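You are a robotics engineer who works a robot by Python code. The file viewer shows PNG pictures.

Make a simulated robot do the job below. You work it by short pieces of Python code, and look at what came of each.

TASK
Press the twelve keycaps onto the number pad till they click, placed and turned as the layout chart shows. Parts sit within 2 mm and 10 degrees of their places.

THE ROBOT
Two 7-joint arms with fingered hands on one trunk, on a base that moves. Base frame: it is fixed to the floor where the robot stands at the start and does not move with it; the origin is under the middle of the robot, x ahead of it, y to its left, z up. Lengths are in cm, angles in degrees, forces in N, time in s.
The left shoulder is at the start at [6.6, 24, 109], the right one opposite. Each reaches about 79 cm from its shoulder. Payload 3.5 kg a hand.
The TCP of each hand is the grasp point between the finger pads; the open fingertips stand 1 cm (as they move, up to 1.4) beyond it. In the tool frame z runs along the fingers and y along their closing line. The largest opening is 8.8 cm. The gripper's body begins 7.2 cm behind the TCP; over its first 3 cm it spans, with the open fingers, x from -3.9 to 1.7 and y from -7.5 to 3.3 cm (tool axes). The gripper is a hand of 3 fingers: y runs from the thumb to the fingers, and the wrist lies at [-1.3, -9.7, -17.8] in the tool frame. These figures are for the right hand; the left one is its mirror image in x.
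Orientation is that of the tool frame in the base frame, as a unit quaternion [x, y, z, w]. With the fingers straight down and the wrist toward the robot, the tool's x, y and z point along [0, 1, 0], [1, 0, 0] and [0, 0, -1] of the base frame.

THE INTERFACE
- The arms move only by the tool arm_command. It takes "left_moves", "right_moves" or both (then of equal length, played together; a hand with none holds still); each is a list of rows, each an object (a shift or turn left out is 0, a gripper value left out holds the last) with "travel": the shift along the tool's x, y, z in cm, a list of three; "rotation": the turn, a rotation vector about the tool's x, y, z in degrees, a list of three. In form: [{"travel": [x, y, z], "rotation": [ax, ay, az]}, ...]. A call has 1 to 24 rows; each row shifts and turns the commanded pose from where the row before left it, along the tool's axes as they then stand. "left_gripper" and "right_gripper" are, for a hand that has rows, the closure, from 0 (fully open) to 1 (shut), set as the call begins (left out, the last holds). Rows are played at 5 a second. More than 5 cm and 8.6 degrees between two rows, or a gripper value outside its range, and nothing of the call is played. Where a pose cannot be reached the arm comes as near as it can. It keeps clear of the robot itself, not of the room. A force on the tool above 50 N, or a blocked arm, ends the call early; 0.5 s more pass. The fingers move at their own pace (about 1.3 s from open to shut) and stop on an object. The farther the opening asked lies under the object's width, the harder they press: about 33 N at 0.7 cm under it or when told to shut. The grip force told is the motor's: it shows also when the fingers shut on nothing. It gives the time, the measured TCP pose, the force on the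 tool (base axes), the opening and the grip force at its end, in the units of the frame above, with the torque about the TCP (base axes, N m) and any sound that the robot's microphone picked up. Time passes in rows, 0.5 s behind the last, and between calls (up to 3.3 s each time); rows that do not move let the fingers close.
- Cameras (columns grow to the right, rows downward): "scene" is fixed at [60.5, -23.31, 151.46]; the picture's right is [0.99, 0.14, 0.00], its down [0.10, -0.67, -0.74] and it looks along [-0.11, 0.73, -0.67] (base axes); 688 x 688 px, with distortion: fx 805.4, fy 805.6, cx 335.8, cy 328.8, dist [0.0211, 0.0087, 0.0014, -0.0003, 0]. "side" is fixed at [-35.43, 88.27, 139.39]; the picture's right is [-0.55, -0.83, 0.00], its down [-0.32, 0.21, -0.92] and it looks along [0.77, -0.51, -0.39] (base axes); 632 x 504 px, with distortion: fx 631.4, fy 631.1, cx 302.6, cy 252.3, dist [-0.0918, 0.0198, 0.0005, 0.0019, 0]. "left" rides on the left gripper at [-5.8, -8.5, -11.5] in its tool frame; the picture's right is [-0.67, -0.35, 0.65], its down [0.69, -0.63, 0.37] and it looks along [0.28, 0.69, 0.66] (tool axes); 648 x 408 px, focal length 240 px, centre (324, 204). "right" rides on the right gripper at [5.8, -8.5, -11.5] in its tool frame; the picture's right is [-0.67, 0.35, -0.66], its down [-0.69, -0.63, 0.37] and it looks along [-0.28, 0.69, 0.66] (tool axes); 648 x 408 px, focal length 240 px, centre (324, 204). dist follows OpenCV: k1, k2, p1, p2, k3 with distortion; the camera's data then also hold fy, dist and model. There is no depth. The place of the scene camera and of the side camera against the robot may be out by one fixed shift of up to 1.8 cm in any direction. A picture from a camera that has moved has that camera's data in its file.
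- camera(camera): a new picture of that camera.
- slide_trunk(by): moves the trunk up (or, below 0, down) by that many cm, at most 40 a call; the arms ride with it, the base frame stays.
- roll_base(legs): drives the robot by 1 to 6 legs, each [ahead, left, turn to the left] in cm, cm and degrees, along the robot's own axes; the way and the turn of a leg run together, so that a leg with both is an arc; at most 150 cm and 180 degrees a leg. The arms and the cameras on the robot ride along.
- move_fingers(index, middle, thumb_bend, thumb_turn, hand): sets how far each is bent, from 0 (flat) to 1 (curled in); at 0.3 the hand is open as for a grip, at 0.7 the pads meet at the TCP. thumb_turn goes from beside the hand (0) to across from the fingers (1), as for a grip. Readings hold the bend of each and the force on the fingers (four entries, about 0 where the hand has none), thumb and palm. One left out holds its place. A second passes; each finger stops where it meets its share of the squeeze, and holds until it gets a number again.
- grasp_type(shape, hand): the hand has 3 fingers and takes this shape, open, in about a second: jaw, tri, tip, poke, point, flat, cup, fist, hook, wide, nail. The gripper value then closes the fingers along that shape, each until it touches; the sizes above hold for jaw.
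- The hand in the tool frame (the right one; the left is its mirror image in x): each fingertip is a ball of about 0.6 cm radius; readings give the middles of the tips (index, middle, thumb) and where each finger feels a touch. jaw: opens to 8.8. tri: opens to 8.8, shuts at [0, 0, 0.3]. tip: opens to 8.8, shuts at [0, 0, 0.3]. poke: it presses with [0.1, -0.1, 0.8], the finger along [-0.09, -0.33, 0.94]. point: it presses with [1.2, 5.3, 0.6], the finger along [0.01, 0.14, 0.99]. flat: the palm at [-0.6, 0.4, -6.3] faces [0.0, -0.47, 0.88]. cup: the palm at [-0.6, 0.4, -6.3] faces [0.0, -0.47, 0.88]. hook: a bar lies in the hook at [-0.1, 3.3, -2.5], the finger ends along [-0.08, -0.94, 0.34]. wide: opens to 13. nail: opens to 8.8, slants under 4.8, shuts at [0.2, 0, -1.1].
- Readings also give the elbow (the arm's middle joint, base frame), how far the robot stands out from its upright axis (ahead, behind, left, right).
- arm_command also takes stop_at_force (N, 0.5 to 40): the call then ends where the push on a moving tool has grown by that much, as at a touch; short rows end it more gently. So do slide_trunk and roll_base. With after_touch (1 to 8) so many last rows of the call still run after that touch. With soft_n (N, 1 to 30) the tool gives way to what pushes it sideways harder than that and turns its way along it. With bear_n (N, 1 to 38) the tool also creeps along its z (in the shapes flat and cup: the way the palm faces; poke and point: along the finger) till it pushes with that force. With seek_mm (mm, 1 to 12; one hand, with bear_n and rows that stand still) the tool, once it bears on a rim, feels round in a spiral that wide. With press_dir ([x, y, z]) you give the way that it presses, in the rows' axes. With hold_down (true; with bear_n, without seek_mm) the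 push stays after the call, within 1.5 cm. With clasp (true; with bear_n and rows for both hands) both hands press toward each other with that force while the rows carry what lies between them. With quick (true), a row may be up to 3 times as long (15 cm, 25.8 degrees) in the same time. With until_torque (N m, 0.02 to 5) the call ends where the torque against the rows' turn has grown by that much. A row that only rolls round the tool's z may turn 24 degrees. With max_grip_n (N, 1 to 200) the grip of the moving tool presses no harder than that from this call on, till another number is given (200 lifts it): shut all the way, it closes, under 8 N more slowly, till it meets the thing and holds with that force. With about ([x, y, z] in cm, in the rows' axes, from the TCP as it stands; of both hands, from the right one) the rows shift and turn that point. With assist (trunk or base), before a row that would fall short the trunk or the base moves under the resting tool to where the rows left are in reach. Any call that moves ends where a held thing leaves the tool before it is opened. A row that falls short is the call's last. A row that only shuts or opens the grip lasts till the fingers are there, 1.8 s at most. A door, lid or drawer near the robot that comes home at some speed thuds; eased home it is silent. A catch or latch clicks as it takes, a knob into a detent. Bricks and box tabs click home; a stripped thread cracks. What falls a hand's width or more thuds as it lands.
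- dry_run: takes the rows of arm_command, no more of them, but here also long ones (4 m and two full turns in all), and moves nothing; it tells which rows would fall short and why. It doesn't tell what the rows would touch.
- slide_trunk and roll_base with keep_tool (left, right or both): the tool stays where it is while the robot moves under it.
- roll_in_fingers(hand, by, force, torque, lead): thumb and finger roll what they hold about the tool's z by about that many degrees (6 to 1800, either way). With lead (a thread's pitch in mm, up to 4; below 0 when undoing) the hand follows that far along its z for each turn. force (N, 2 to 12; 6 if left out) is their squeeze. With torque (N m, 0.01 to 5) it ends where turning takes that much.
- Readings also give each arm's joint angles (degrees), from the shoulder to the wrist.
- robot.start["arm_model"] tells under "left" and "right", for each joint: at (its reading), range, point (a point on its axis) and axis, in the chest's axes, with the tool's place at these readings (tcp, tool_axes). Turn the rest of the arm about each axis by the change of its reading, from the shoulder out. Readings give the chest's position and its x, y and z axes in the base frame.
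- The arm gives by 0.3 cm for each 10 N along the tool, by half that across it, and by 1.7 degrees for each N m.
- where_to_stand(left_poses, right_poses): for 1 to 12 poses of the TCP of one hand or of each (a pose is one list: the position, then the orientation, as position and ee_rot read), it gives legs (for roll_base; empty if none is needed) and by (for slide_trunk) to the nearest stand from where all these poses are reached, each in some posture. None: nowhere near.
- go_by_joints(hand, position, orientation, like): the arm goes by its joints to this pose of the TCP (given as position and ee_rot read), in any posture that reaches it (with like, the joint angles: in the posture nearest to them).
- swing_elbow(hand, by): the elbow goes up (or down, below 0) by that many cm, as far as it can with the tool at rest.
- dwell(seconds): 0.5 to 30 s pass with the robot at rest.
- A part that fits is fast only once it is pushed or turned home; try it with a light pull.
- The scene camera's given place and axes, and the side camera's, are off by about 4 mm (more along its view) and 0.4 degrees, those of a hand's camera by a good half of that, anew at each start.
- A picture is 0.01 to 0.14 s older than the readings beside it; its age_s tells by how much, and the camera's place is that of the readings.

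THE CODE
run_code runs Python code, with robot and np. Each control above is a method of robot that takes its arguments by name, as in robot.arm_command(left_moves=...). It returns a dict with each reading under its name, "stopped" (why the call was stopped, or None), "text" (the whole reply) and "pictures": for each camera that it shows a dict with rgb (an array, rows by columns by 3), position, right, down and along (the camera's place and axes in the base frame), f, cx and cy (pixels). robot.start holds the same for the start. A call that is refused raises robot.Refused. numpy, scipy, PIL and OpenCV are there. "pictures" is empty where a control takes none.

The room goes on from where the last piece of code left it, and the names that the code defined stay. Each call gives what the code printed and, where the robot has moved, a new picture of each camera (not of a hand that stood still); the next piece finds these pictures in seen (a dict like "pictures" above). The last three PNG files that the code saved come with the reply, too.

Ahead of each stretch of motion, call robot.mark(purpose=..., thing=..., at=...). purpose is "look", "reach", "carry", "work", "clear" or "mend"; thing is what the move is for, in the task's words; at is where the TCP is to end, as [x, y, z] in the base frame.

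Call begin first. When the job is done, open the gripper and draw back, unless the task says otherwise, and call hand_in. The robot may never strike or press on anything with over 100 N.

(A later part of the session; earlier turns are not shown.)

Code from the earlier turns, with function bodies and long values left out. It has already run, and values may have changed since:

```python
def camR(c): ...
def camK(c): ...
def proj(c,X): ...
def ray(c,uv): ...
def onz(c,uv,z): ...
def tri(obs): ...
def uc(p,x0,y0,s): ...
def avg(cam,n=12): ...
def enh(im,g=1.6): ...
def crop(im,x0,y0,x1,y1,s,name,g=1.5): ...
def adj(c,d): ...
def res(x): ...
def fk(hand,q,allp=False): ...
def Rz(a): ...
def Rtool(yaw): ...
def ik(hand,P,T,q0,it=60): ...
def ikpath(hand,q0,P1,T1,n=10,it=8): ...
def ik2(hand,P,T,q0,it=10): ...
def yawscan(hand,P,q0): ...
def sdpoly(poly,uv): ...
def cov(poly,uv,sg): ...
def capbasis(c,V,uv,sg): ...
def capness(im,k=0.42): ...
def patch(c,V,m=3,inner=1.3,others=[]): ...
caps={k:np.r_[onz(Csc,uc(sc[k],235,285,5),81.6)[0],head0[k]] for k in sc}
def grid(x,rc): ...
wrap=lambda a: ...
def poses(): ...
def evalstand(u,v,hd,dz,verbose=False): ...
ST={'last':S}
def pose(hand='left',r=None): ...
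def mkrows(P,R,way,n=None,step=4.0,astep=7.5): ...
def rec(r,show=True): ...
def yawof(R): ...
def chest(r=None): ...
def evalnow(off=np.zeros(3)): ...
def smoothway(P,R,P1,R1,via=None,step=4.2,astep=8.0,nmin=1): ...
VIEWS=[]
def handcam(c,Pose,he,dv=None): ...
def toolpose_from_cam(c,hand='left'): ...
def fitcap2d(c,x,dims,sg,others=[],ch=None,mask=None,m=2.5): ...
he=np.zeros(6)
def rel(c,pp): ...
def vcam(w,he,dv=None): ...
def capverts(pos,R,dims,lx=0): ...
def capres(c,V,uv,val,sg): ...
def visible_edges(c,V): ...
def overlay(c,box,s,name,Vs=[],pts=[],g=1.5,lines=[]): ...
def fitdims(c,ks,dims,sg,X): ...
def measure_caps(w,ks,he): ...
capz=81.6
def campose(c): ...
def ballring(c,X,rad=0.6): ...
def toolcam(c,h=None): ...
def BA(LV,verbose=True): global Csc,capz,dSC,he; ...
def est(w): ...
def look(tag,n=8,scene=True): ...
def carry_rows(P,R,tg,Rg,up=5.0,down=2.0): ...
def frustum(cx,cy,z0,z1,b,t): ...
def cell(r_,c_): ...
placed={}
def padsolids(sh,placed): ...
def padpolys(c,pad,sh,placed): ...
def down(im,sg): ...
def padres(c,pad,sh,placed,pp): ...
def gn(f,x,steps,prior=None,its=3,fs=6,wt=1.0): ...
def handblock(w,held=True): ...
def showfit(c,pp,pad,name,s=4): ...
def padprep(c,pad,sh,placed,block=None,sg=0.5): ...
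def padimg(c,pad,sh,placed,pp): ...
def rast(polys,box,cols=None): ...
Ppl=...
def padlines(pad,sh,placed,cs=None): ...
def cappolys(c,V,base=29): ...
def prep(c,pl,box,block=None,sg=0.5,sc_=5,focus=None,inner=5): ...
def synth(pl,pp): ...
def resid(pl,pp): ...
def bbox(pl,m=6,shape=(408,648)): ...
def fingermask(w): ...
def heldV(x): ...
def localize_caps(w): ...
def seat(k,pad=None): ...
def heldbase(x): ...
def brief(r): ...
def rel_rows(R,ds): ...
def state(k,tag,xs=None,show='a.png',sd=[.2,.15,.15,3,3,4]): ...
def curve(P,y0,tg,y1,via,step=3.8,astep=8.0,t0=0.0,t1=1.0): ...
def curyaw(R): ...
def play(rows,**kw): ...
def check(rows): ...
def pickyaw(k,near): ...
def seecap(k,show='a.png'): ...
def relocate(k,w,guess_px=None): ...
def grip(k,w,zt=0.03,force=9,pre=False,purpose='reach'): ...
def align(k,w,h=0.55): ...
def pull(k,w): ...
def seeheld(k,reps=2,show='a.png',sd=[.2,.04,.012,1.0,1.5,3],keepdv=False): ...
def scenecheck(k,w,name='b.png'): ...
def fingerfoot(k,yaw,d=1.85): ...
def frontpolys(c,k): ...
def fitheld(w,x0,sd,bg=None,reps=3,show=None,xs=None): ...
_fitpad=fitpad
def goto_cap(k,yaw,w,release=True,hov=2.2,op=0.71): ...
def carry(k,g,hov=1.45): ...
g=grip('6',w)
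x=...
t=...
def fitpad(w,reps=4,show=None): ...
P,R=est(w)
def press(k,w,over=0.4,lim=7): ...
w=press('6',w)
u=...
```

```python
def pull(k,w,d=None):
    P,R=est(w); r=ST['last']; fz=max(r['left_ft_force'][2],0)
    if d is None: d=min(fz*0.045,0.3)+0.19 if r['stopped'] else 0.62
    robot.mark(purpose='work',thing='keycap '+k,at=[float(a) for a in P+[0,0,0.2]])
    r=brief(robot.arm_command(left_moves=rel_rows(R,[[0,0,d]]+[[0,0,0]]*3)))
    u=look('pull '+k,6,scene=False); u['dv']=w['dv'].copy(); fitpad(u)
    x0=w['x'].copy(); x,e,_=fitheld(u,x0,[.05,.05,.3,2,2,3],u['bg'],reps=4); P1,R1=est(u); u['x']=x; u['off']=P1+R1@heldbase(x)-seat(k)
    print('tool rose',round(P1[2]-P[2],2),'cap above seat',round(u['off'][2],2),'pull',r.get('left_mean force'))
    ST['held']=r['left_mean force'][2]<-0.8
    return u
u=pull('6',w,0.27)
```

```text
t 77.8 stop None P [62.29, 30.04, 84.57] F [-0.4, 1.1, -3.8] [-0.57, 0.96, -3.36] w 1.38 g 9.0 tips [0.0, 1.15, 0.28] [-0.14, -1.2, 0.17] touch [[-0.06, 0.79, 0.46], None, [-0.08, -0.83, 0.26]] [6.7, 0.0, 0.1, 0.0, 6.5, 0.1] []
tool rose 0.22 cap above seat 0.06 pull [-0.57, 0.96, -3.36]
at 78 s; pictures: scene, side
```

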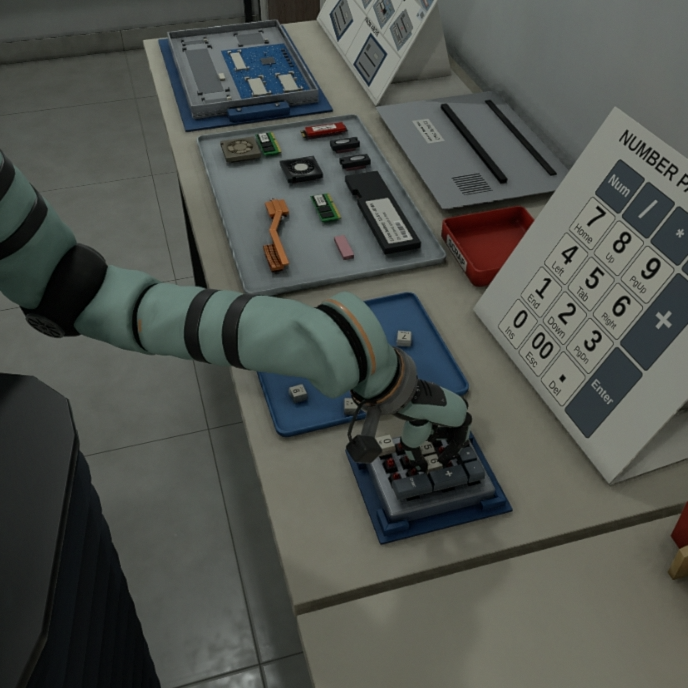

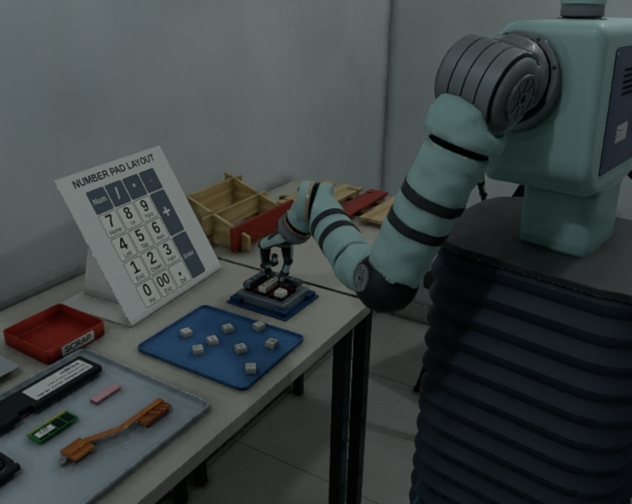

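```python
placed['6']=0.0; ST['done']='6'
w=goto_cap('.',7,u,op=None); g=grip('.',w); w=carry('.',g); w=align('.',w); scenecheck('.',w)
```

```text
t 79.5 stop None P [62.3, 29.93, 86.31] F [-0.4, 0.5, -0.5] None w 2.08 g 0.0 tips [0.01, 1.54, 0.31] [0.04, -1.64, 0.16] touch None [0.0, 0.0, 0.0, 0.1, 0.1, 0.1] []
7 rows 25 -> 8
t 81.9 stop None P [52.79, 39.57, 83.84] F [-0.7, -0.9, -0.6] None w 2.09 g 0.1 tips [0.01, 1.54, 0.31] [0.04, -1.64, 0.16] touch None [0.0, 0.0, 0.0, 0.0, 0.0, 0.0] []
[0.4, 34.9, -18.4, 107.3, 38.8, -68.1, 39.6]
seen ['9', '2', '00', '.'] rms 0.48 dv [-0.025 -0.099 -0.025  0.038 -0.013 -0.016] own [0.006 0.001 0.   ] 0.1
t 83.4 stop None P [52.87, 39.34, 81.6] F [0.1, -0.2, -0.1] None w 2.09 g 0.1 tips [0.01, 1.54, 0.31] [0.04, -1.64, 0.16] touch None [0.0, 0.0, 0.0, 0.1, 0.0, 0.0] []
t 84.3 stop None P [52.88, 39.34, 81.62] F [1.0, -0.5, 0.4] [-0.05, 0.27, 0.23] w 1.38 g 8.9 tips [0.04, 1.05, 0.24] [-0.07, -1.2, 0.22] touch [[-0.08, 0.8, 0.41], None, [0.01, -0.89, 0.29]] [6.4, 0.1, 0.0, 0.0, 6.4, 0.0] []
cap in tool [ 0.038 -0.037  0.126] seen [ 0.046  0.002  0.11  -0.211  0.044  0.514] 4.0 [0.64, 0.95, 0.63, 1.0]
8 rows 8 -> 24
t 87.0 stop None P [58.85, 28.36, 85.87] F [0.1, 0.2, -0.1] None w 1.24 g 8.6 tips [0.04, 1.05, 0.24] [-0.12, -1.21, 0.17] touch [[0.0, 0.77, 0.45], None, [-0.08, -0.82, 0.23]] [7.3, 0.0, 0.1, 0.0, 7.5, 0.1] []
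[9.6, 11.9, -25.7, 104.0, 17.7, -92.2, 68.6]
dv [-0.055 -0.086 -0.106  0.006 -0.057 -0.059] 4.4 held [-0.045 -0.062  0.134 -0.14  -0.15  -0.786] 4.0 off [-0.107 -0.131  1.295] dyaw 1.5
t 87.9 stop None P [58.75, 28.54, 85.16] F [-0.3, 0.1, -0.7] None w 1.24 g 8.8 tips [0.04, 1.05, 0.24] [-0.12, -1.21, 0.17] touch [[0.04, 0.75, 0.4], None, [-0.2, -0.77, 0.29]] [7.3, 0.0, 0.0, 0.0, 7.4, 0.0] []
dv [-0.092 -0.212  0.037 -0.008 -0.218 -0.049] 5.1 held [-0.041 -0.061  0.131  0.365  0.064 -1.086] 4.2 off [-0.008  0.038  0.57 ] dyaw 0.7
at 88 s; pictures: scene, left, side, c.png, a.png, b.png
```

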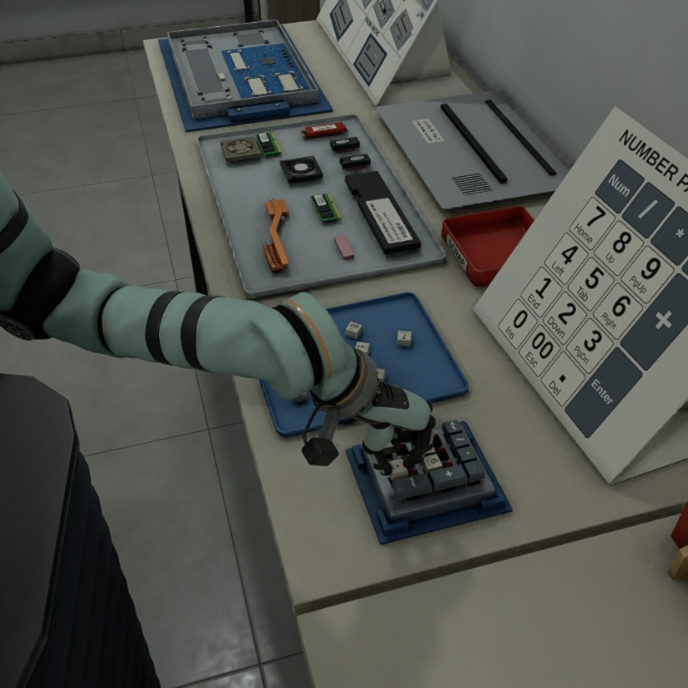

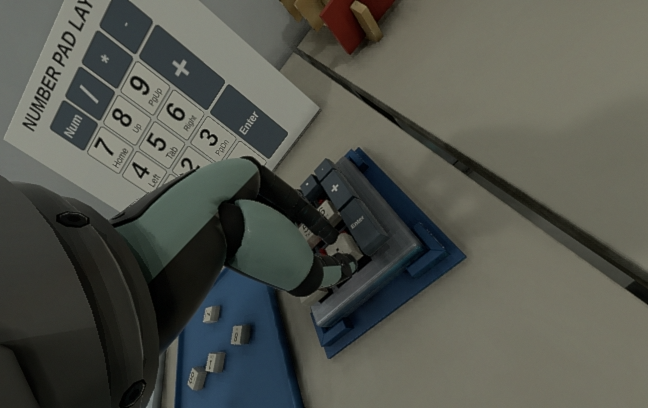

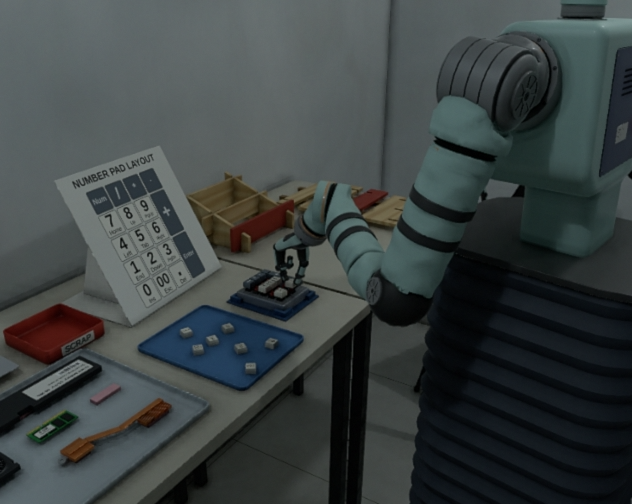

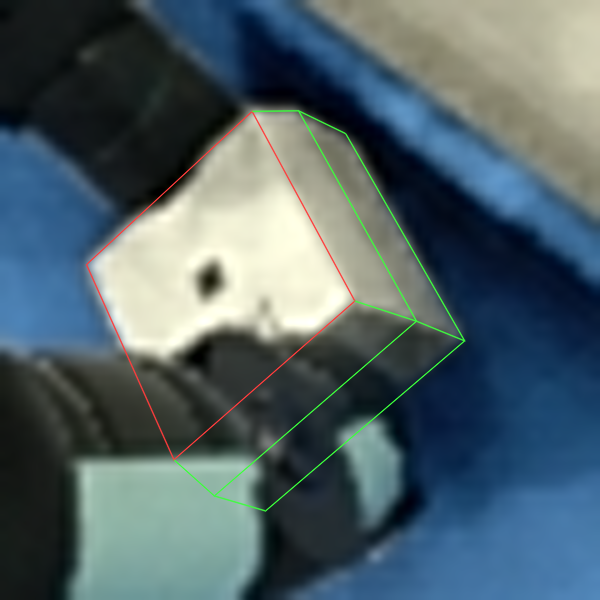

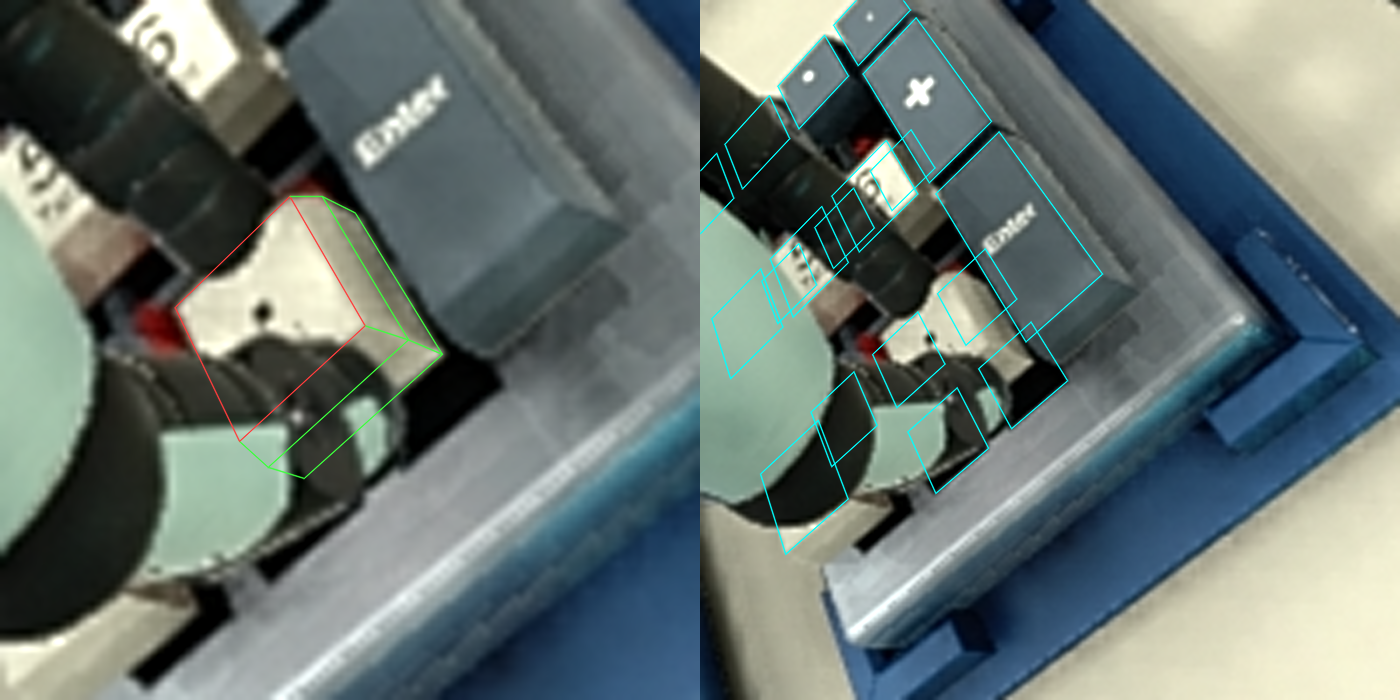

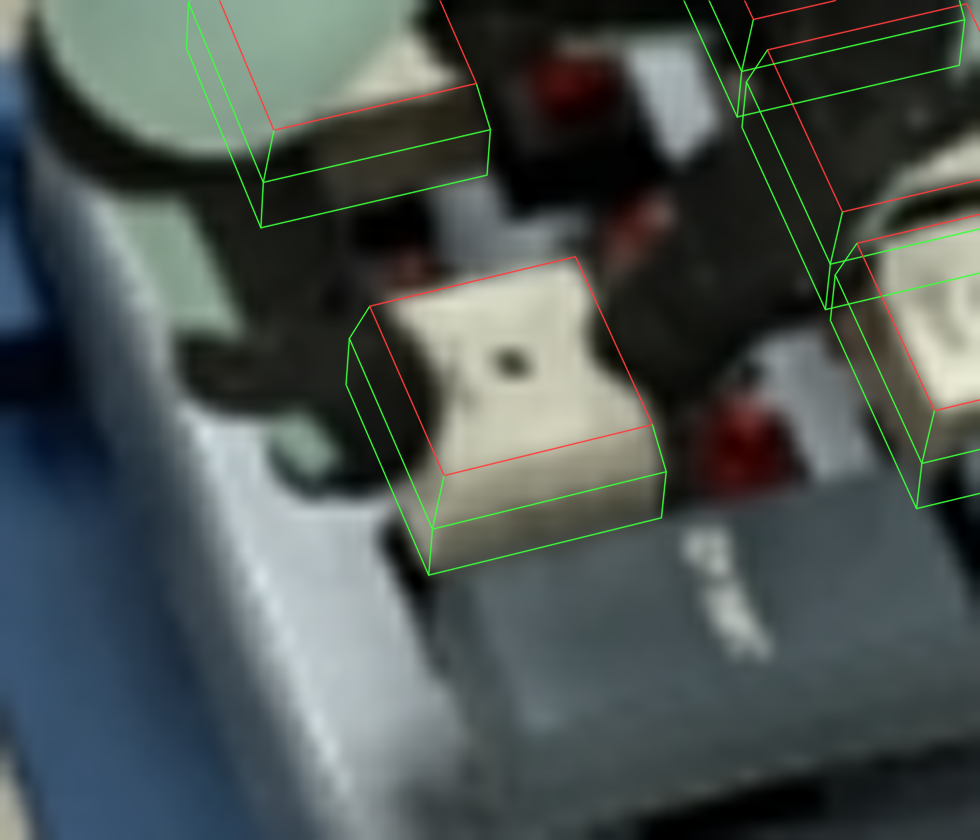

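```python
w=press('.',w)
if ST['snap']: u=pull('.',w)
```

```text
t 90.3 stop stopped in row 9 (left hand): the force on the tool changed by as much as was asked; the commanded pose now lies on the row's line, as far along as the tool got P [58.85, 28.51, 84.61] F [-0.2, -1.5, 3.7] None w 1.3 g 8.8 tips [0.04, 1.05, 0.24] [0.06, -1.22, 0.12] touch [[0.03, 0.66, 0.39], None, [0.02, -0.82, 0.27]] [8.2, 0.0, 0.0, 0.1, 9.2, 0.1] ['heard: snap', "stopped in row 9 (left hand): the force on the tool changed by as much as was asked; the commanded pose now lies on the row's line, as far along as the tool got"]
dv [ 0.008 -0.3   -0.024 -0.059  0.002 -0.264] 5.2 held [-0.029 -0.072  0.095 -0.354  0.29  -0.393] 4.1 off [-0.074  0.014  0.103] dyaw -0.2
t 91.1 stop None P [59.01, 28.53, 84.57] F [-1.7, -1.4, -2.7] [-0.98, -1.32, -1.61] w 1.29 g 8.3 tips [0.0, 1.1, 0.29] [0.06, -1.22, 0.12] touch [[-0.07, 0.68, 0.44], None, [-0.03, -0.97, 0.26]] [6.5, 0.0, 0.0, 0.0, 8.6, 0.0] []
tool rose 0.09 cap above seat 0.08 pull [-0.98, -1.32, -1.61]
at 91 s; pictures: scene, left, side, a.png
```

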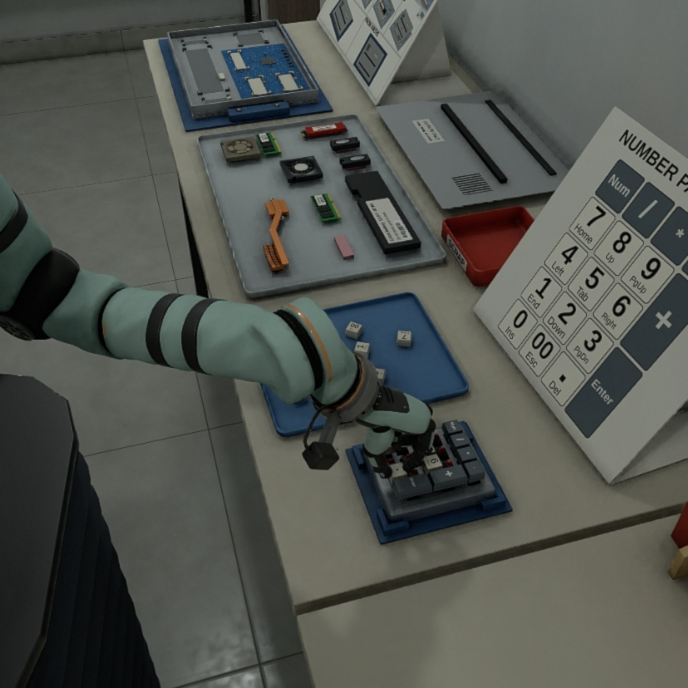

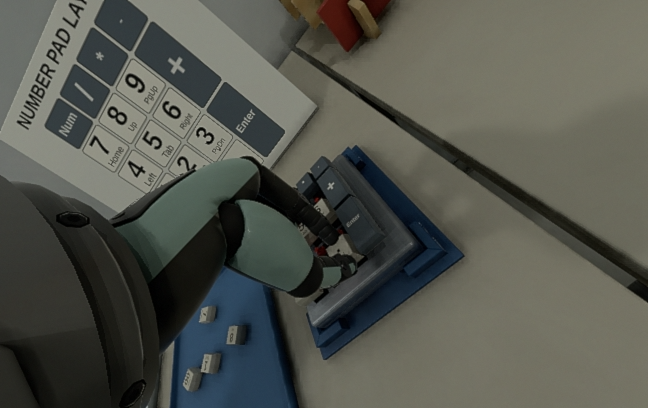

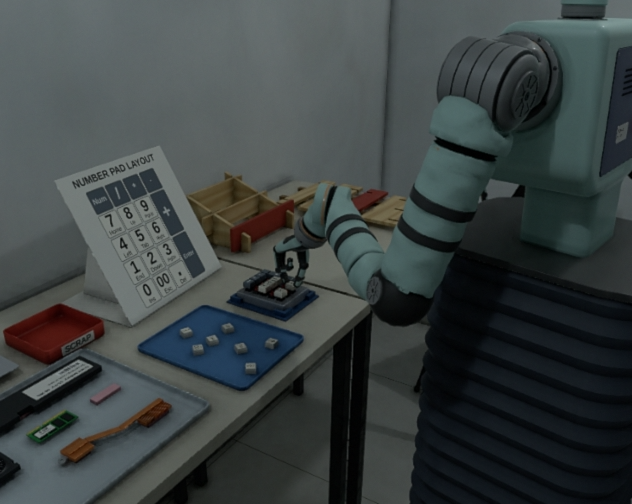

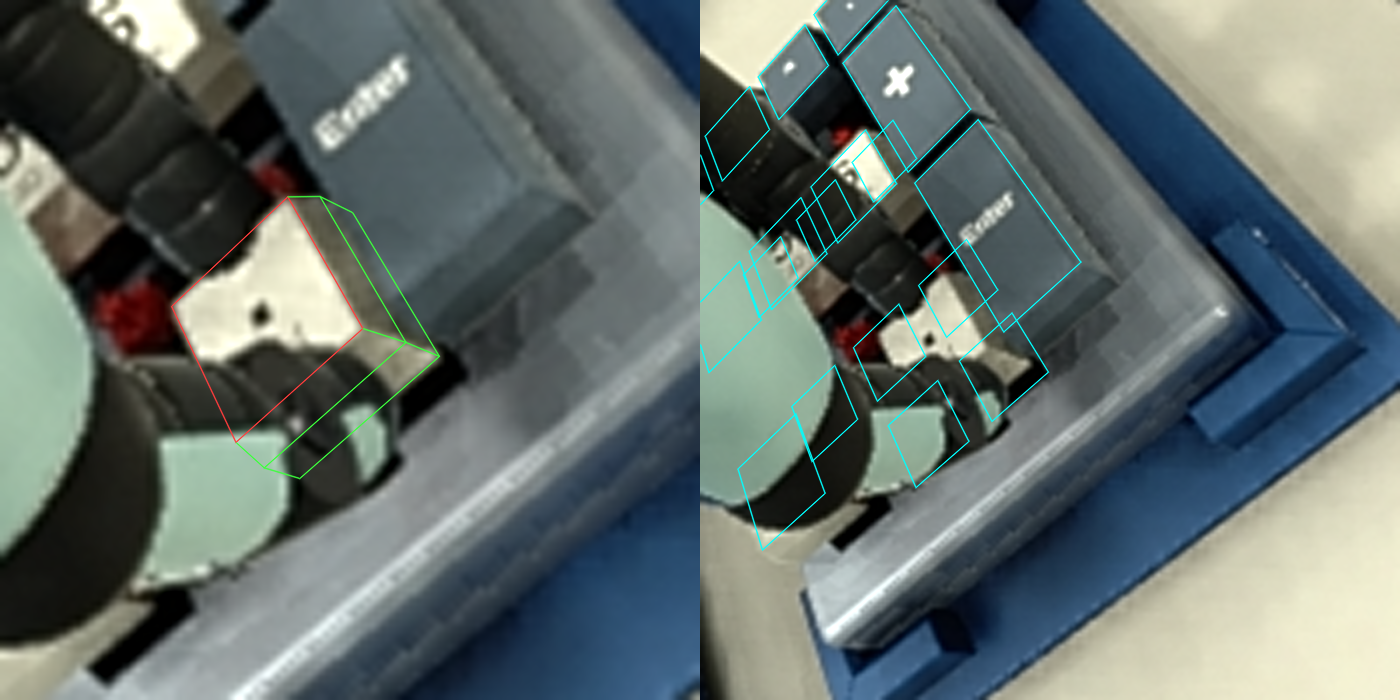

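```python
placed['.']=0.0; ST['done']='.'
w=goto_cap('00',73,u,op=None); g=grip('00',w,zt=0.0); w=carry('00',g); w=align('00',w); scenecheck('00',w)
```

```text
t 92.8 stop None P [58.88, 28.71, 86.29] F [0.6, -0.3, -1.1] None w 2.25 g 0.0 tips [-0.07, 1.62, 0.25] [0.03, -1.66, 0.22] touch None [0.0, 0.0, 0.0, 0.1, 0.1, 0.1] []
11 rows 24 -> 73
t 95.4 stop None P [51.25, 52.68, 83.81] F [0.2, -0.3, 0.2] None w 2.25 g 0.0 tips [-0.07, 1.62, 0.25] [0.03, -1.66, 0.22] touch None [0.1, 0.1, 0.0, 0.1, 0.1, 0.0] []
[6.0, 17.2, 2.0, 95.2, 15.1, -96.3, 89.0]
seen ['7', '8', '1', '00'] rms 0.52 dv [-0.046 -0.079 -0.048  0.011  0.01  -0.017] own [-0.003 -0.002  0.   ] 1.1
t 97.0 stop None P [51.07, 52.32, 81.36] F [-0.3, 0.9, 0.8] None w 2.25 g 0.1 tips [-0.07, 1.62, 0.25] [0.03, -1.66, 0.22] touch None [0.1, 0.0, 0.0, 0.1, 0.0, 0.0] []
t 97.9 stop None P [51.07, 52.31, 81.38] F [-0.7, 0.8, 1.0] [0.11, -0.25, 0.3] w 1.57 g 9.0 tips [-0.08, 1.31, 0.28] [-0.03, -1.24, 0.22] touch [[-0.12, 0.93, 0.3], None, [0.0, -0.8, 0.3]] [5.9, 0.0, 0.0, 0.1, 5.7, 0.0] []
cap in tool [-0.078  0.027 -0.014] seen [-0.072  0.12  -0.005 -0.037 -1.369  1.026] 6.9 [0.64, 0.94, 0.63, 1.0]
13 rows 73 -> 24
t 100.9 stop None P [57.88, 30.22, 85.88] F [-0.1, 0.0, 0.1] None w 1.38 g 9.0 tips [-0.08, 1.26, 0.35] [-0.03, -1.24, 0.22] touch [[-0.2, 0.73, 0.37], None, [0.1, -0.82, 0.3]] [7.3, 0.0, 0.1, 0.1, 7.5, 0.0] []
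[9.2, 16.2, -26.2, 105.9, 20.7, -92.3, 70.0]
dv [ 0.029 -0.113 -0.138  0.07  -0.218 -0.17 ] 6.2 held [-0.14   0.008 -0.006  0.041  0.371  1.277] 8.3 off [-0.104 -0.044  1.35 ] dyaw -0.6
t 101.7 stop None P [57.9, 30.31, 84.95] F [0.3, 0.3, -0.6] None w 1.39 g 9.4 tips [-0.08, 1.26, 0.35] [-0.03, -1.24, 0.22] touch [[-0.11, 0.89, 0.34], None, [-0.09, -0.85, 0.32]] [7.5, 0.1, 0.0, 0.1, 7.5, 0.1] []
dv [ 0.012 -0.061 -0.154  0.039 -0.261 -0.001] 6.0 held [-0.128  0.01  -0.007 -0.118  1.547  0.432] 8.0 off [-0.023  0.009  0.448] dyaw 0.9
at 102 s; pictures: scene, left, side, c.png, a.png, b.png
```

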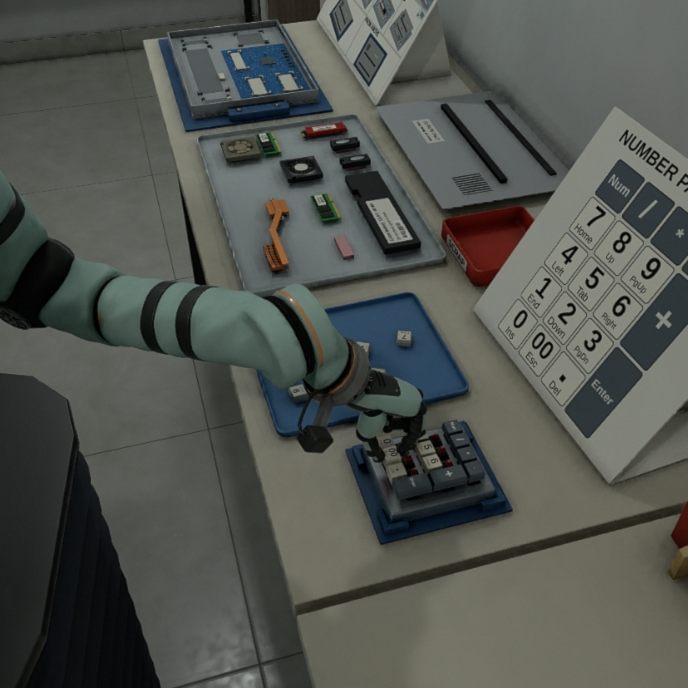

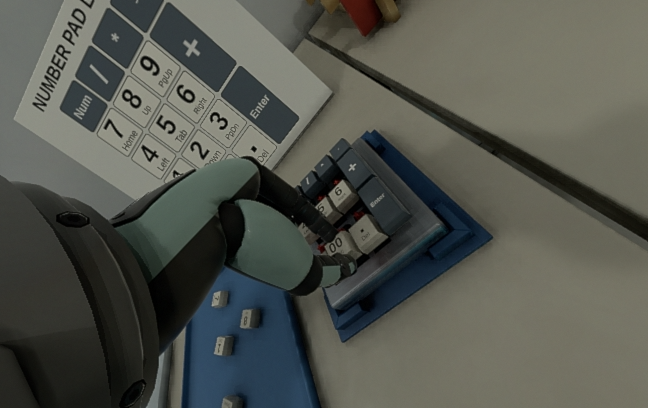

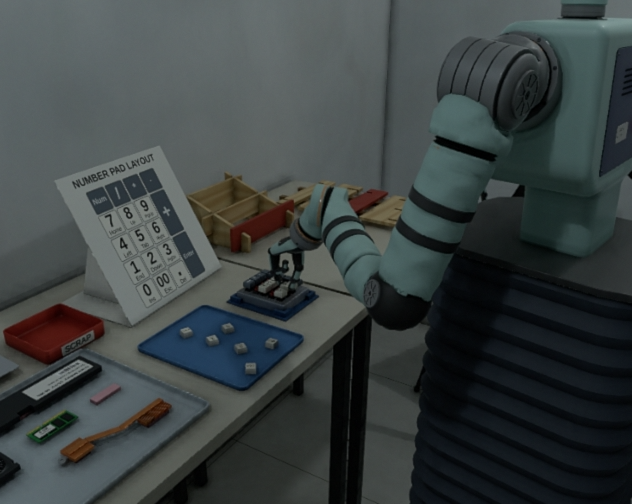

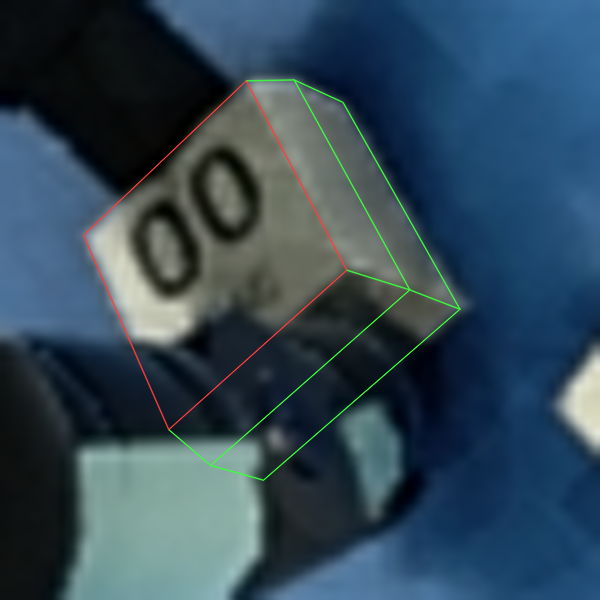

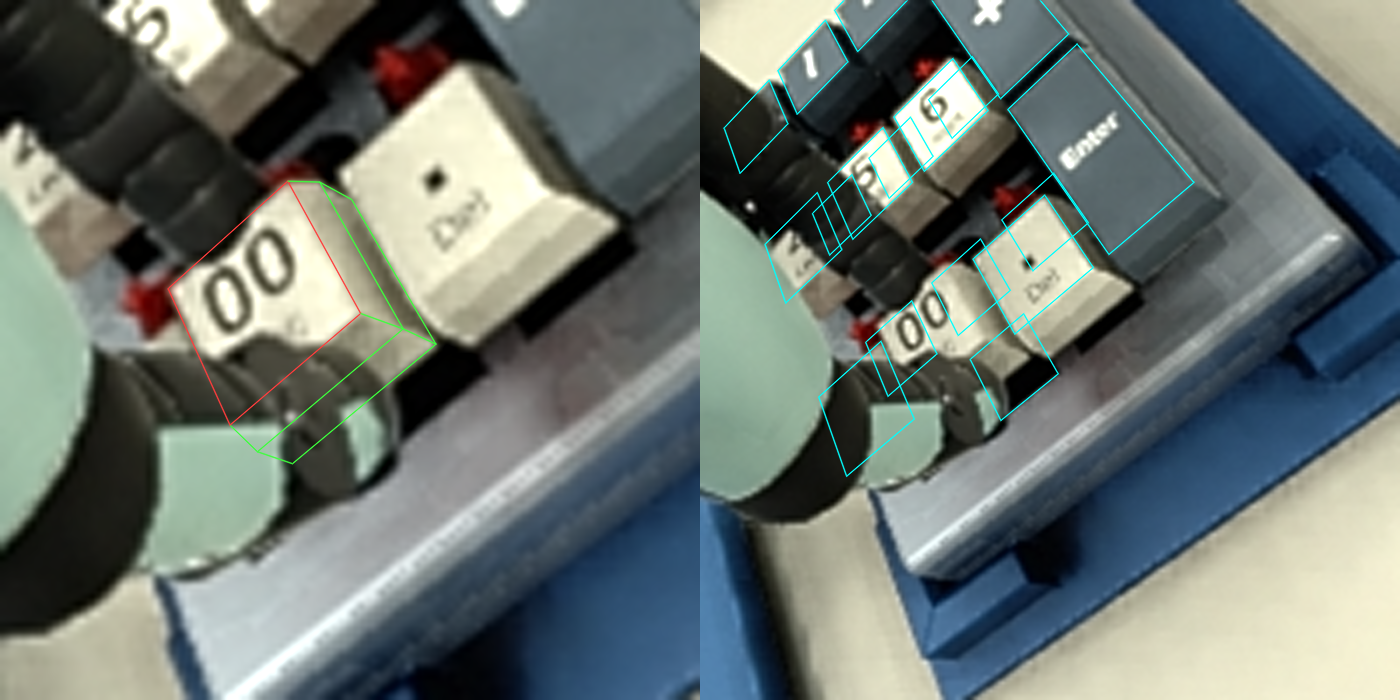

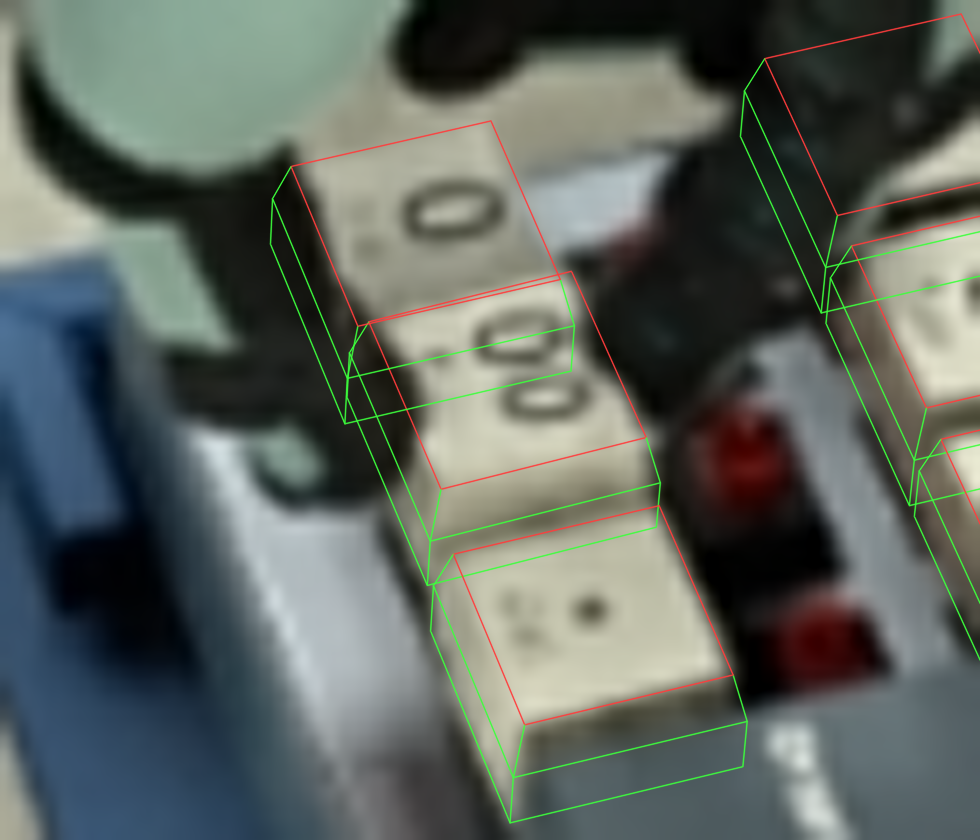

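```python
w=press('00',w)
if ST['snap']: u=pull('00',w)
```

```text
t 104.0 stop stopped in row 9 (left hand): the force on the tool changed by as much as was asked; the commanded pose now lies on the row's line, as far along as the tool got P [57.92, 30.21, 84.47] F [-1.9, -0.2, 3.5] [-1.46, 1.05, 7.72] w 1.42 g 9.3 tips [-0.08, 1.26, 0.35] [-0.03, -1.24, 0.22] touch [[-0.04, 0.9, 0.3], None, [0.05, -0.75, 0.31]] [7.9, 0.0, 0.1, 0.1, 8.8, 0.0] ['heard: snap', "stopped in row 9 (left hand): the force on the tool changed by as much as was asked; the commanded pose now lies on the row's line, as far along as the tool got"]
dv [ 0.048 -0.133 -0.136  0.049 -0.324 -0.109] 5.9 held [-0.093  0.005 -0.073 -0.652  0.33   1.145] 7.8 off [ 0.063  0.028 -0.056] dyaw 0.1
t 105.0 stop None P [57.93, 30.28, 84.51] F [-1.5, -0.1, -3.2] [-1.72, 0.34, -2.73] w 1.41 g 8.6 tips [0.0, 1.12, 0.29] [0.0, -1.32, 0.24] touch [[0.13, 0.77, 0.3], None, [-0.05, -0.81, 0.26]] [5.4, 0.1, 0.0, 0.0, 7.0, 0.0] []
tool rose 0.26 cap above seat 0.07 pull [-1.72, 0.34, -2.73]
at 105 s; pictures: scene, left, side, a.png
```

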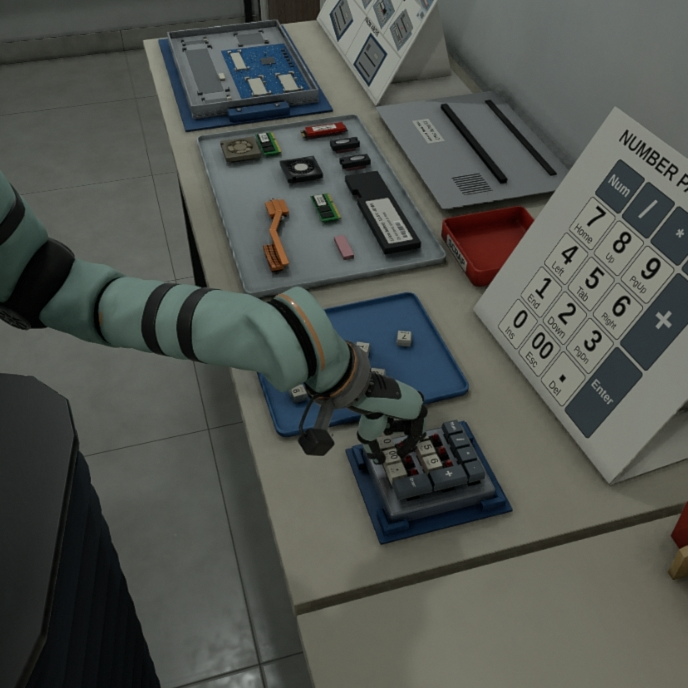

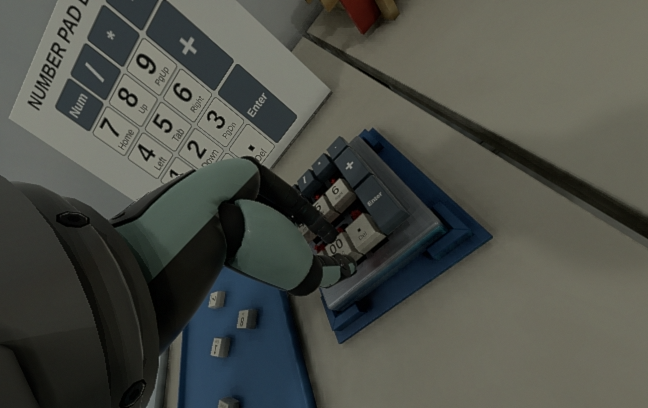

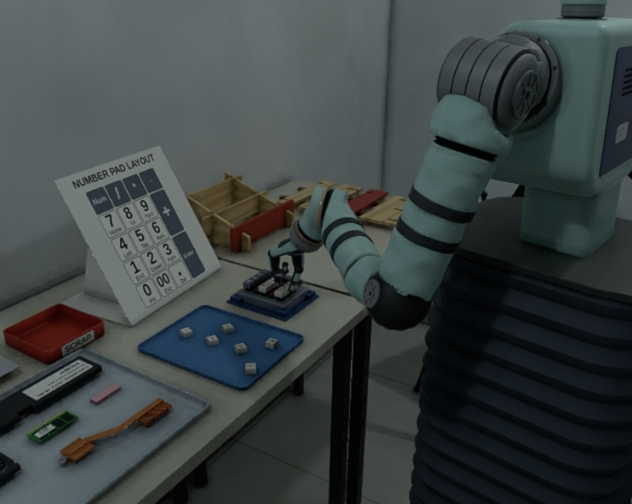

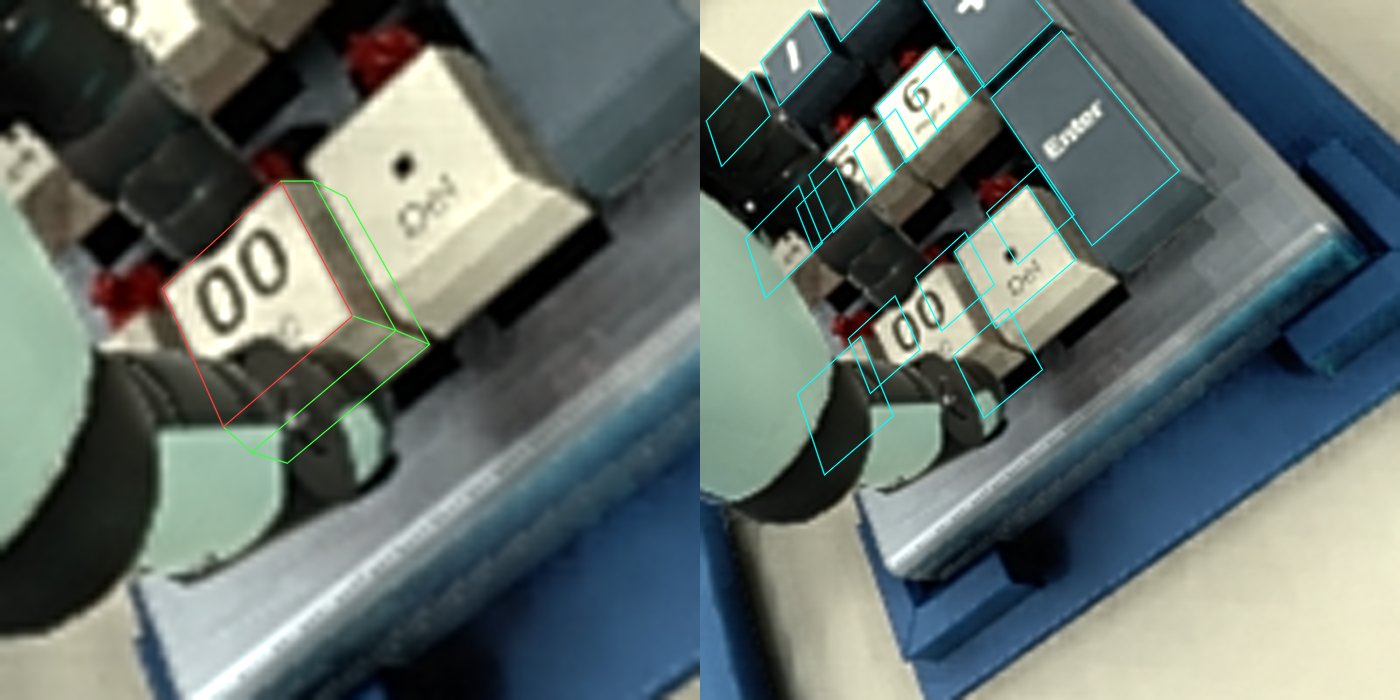

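```python
placed['00']=0.0; ST['done']='00'
w=goto_cap('8',87,u,op=None); g=grip('8',w,zt=0.02); w=carry('8',g); w=align('8',w); scenecheck('8',w)
```

```text
t 106.7 stop None P [58.08, 30.17, 86.3] F [0.6, 0.1, 0.1] None w 2.05 g 0.0 tips [0.06, 1.55, 0.31] [0.02, -1.75, 0.27] touch None [0.1, 0.0, 0.0, 0.0, 0.1, 0.0] []
9 rows 26 -> 88
t 109.0 stop None P [55.03, 44.78, 83.86] F [-0.1, -0.2, 0.9] None w 2.06 g 0.1 tips [0.06, 1.55, 0.31] [0.02, -1.75, 0.27] touch None [0.0, 0.1, 0.0, 0.0, 0.0, 0.0] []
[14.3, 11.8, -9.7, 89.7, 16.6, -117.6, 120.9]
seen ['7', '8', '3'] rms 0.51 dv [ 0.067 -0.044  0.017  0.003 -0.016  0.097] own [-0.004 -0.004  0.   ] -0.5
t 110.5 stop None P [55.07, 44.75, 81.39] F [-0.3, -0.5, 0.6] None w 2.07 g 0.0 tips [0.06, 1.55, 0.31] [0.02, -1.75, 0.27] touch [None, None, [-0.35, -1.94, 0.98]] [0.0, 0.0, 0.1, 0.1, 0.9, 0.0] []
t 111.8 stop None P [55.07, 44.73, 81.39] F [0.6, -1.0, 1.5] [-0.17, -0.33, 1.26] w 1.37 g 9.0 tips [0.02, 1.18, 0.23] [-0.09, -1.16, 0.27] touch [[-0.03, 0.95, 0.43], None, [-0.01, -0.79, 0.3]] [7.9, 0.0, 0.1, 0.0, 8.0, 0.0] []
cap in tool [-0.06  -0.025 -0.038] seen [-0.081  0.093 -0.038  0.269 -0.095  0.75 ] 3.6 [0.64, 0.97, 0.65, 1.0]
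21 rows 87 -> -66
t 116.5 stop None P [63.41, 32.59, 85.77] F [0.5, 0.3, 0.1] None w 1.21 g 9.1 tips [0.02, 1.18, 0.23] [0.17, -1.19, 0.2] touch [[0.04, 0.88, 0.37], None, [0.05, -0.85, 0.27]] [7.2, 0.0, 0.0, 0.0, 7.3, 0.0] []
[40.2, 39.3, -46.7, 69.5, 108.4, -67.9, -45.4]
dv [ 0.004 -0.172 -0.186  0.121 -0.095 -0.058] 7.4 held [-0.084  0.021 -0.032  1.544 -0.446  2.633] 6.0 off [0.162 0.024 1.339] dyaw -1.8
t 117.2 stop None P [63.23, 32.36, 84.99] F [0.3, 0.3, 1.1] None w 1.21 g 8.9 tips [0.02, 1.18, 0.23] [0.17, -1.19, 0.2] touch [[0.01, 0.87, 0.43], None, [0.08, -0.85, 0.34]] [7.2, 0.0, 0.0, 0.0, 7.3, 0.1] []
dv [ 0.052 -0.174 -0.107  0.18  -0.427  0.108] 5.8 held [-0.1    0.026 -0.032  1.655  1.757  2.729] 7.2 off [-0.092 -0.023  0.593] dyaw -0.0
at 117 s; pictures: scene, left, side, c.png, a.png, b.png
```

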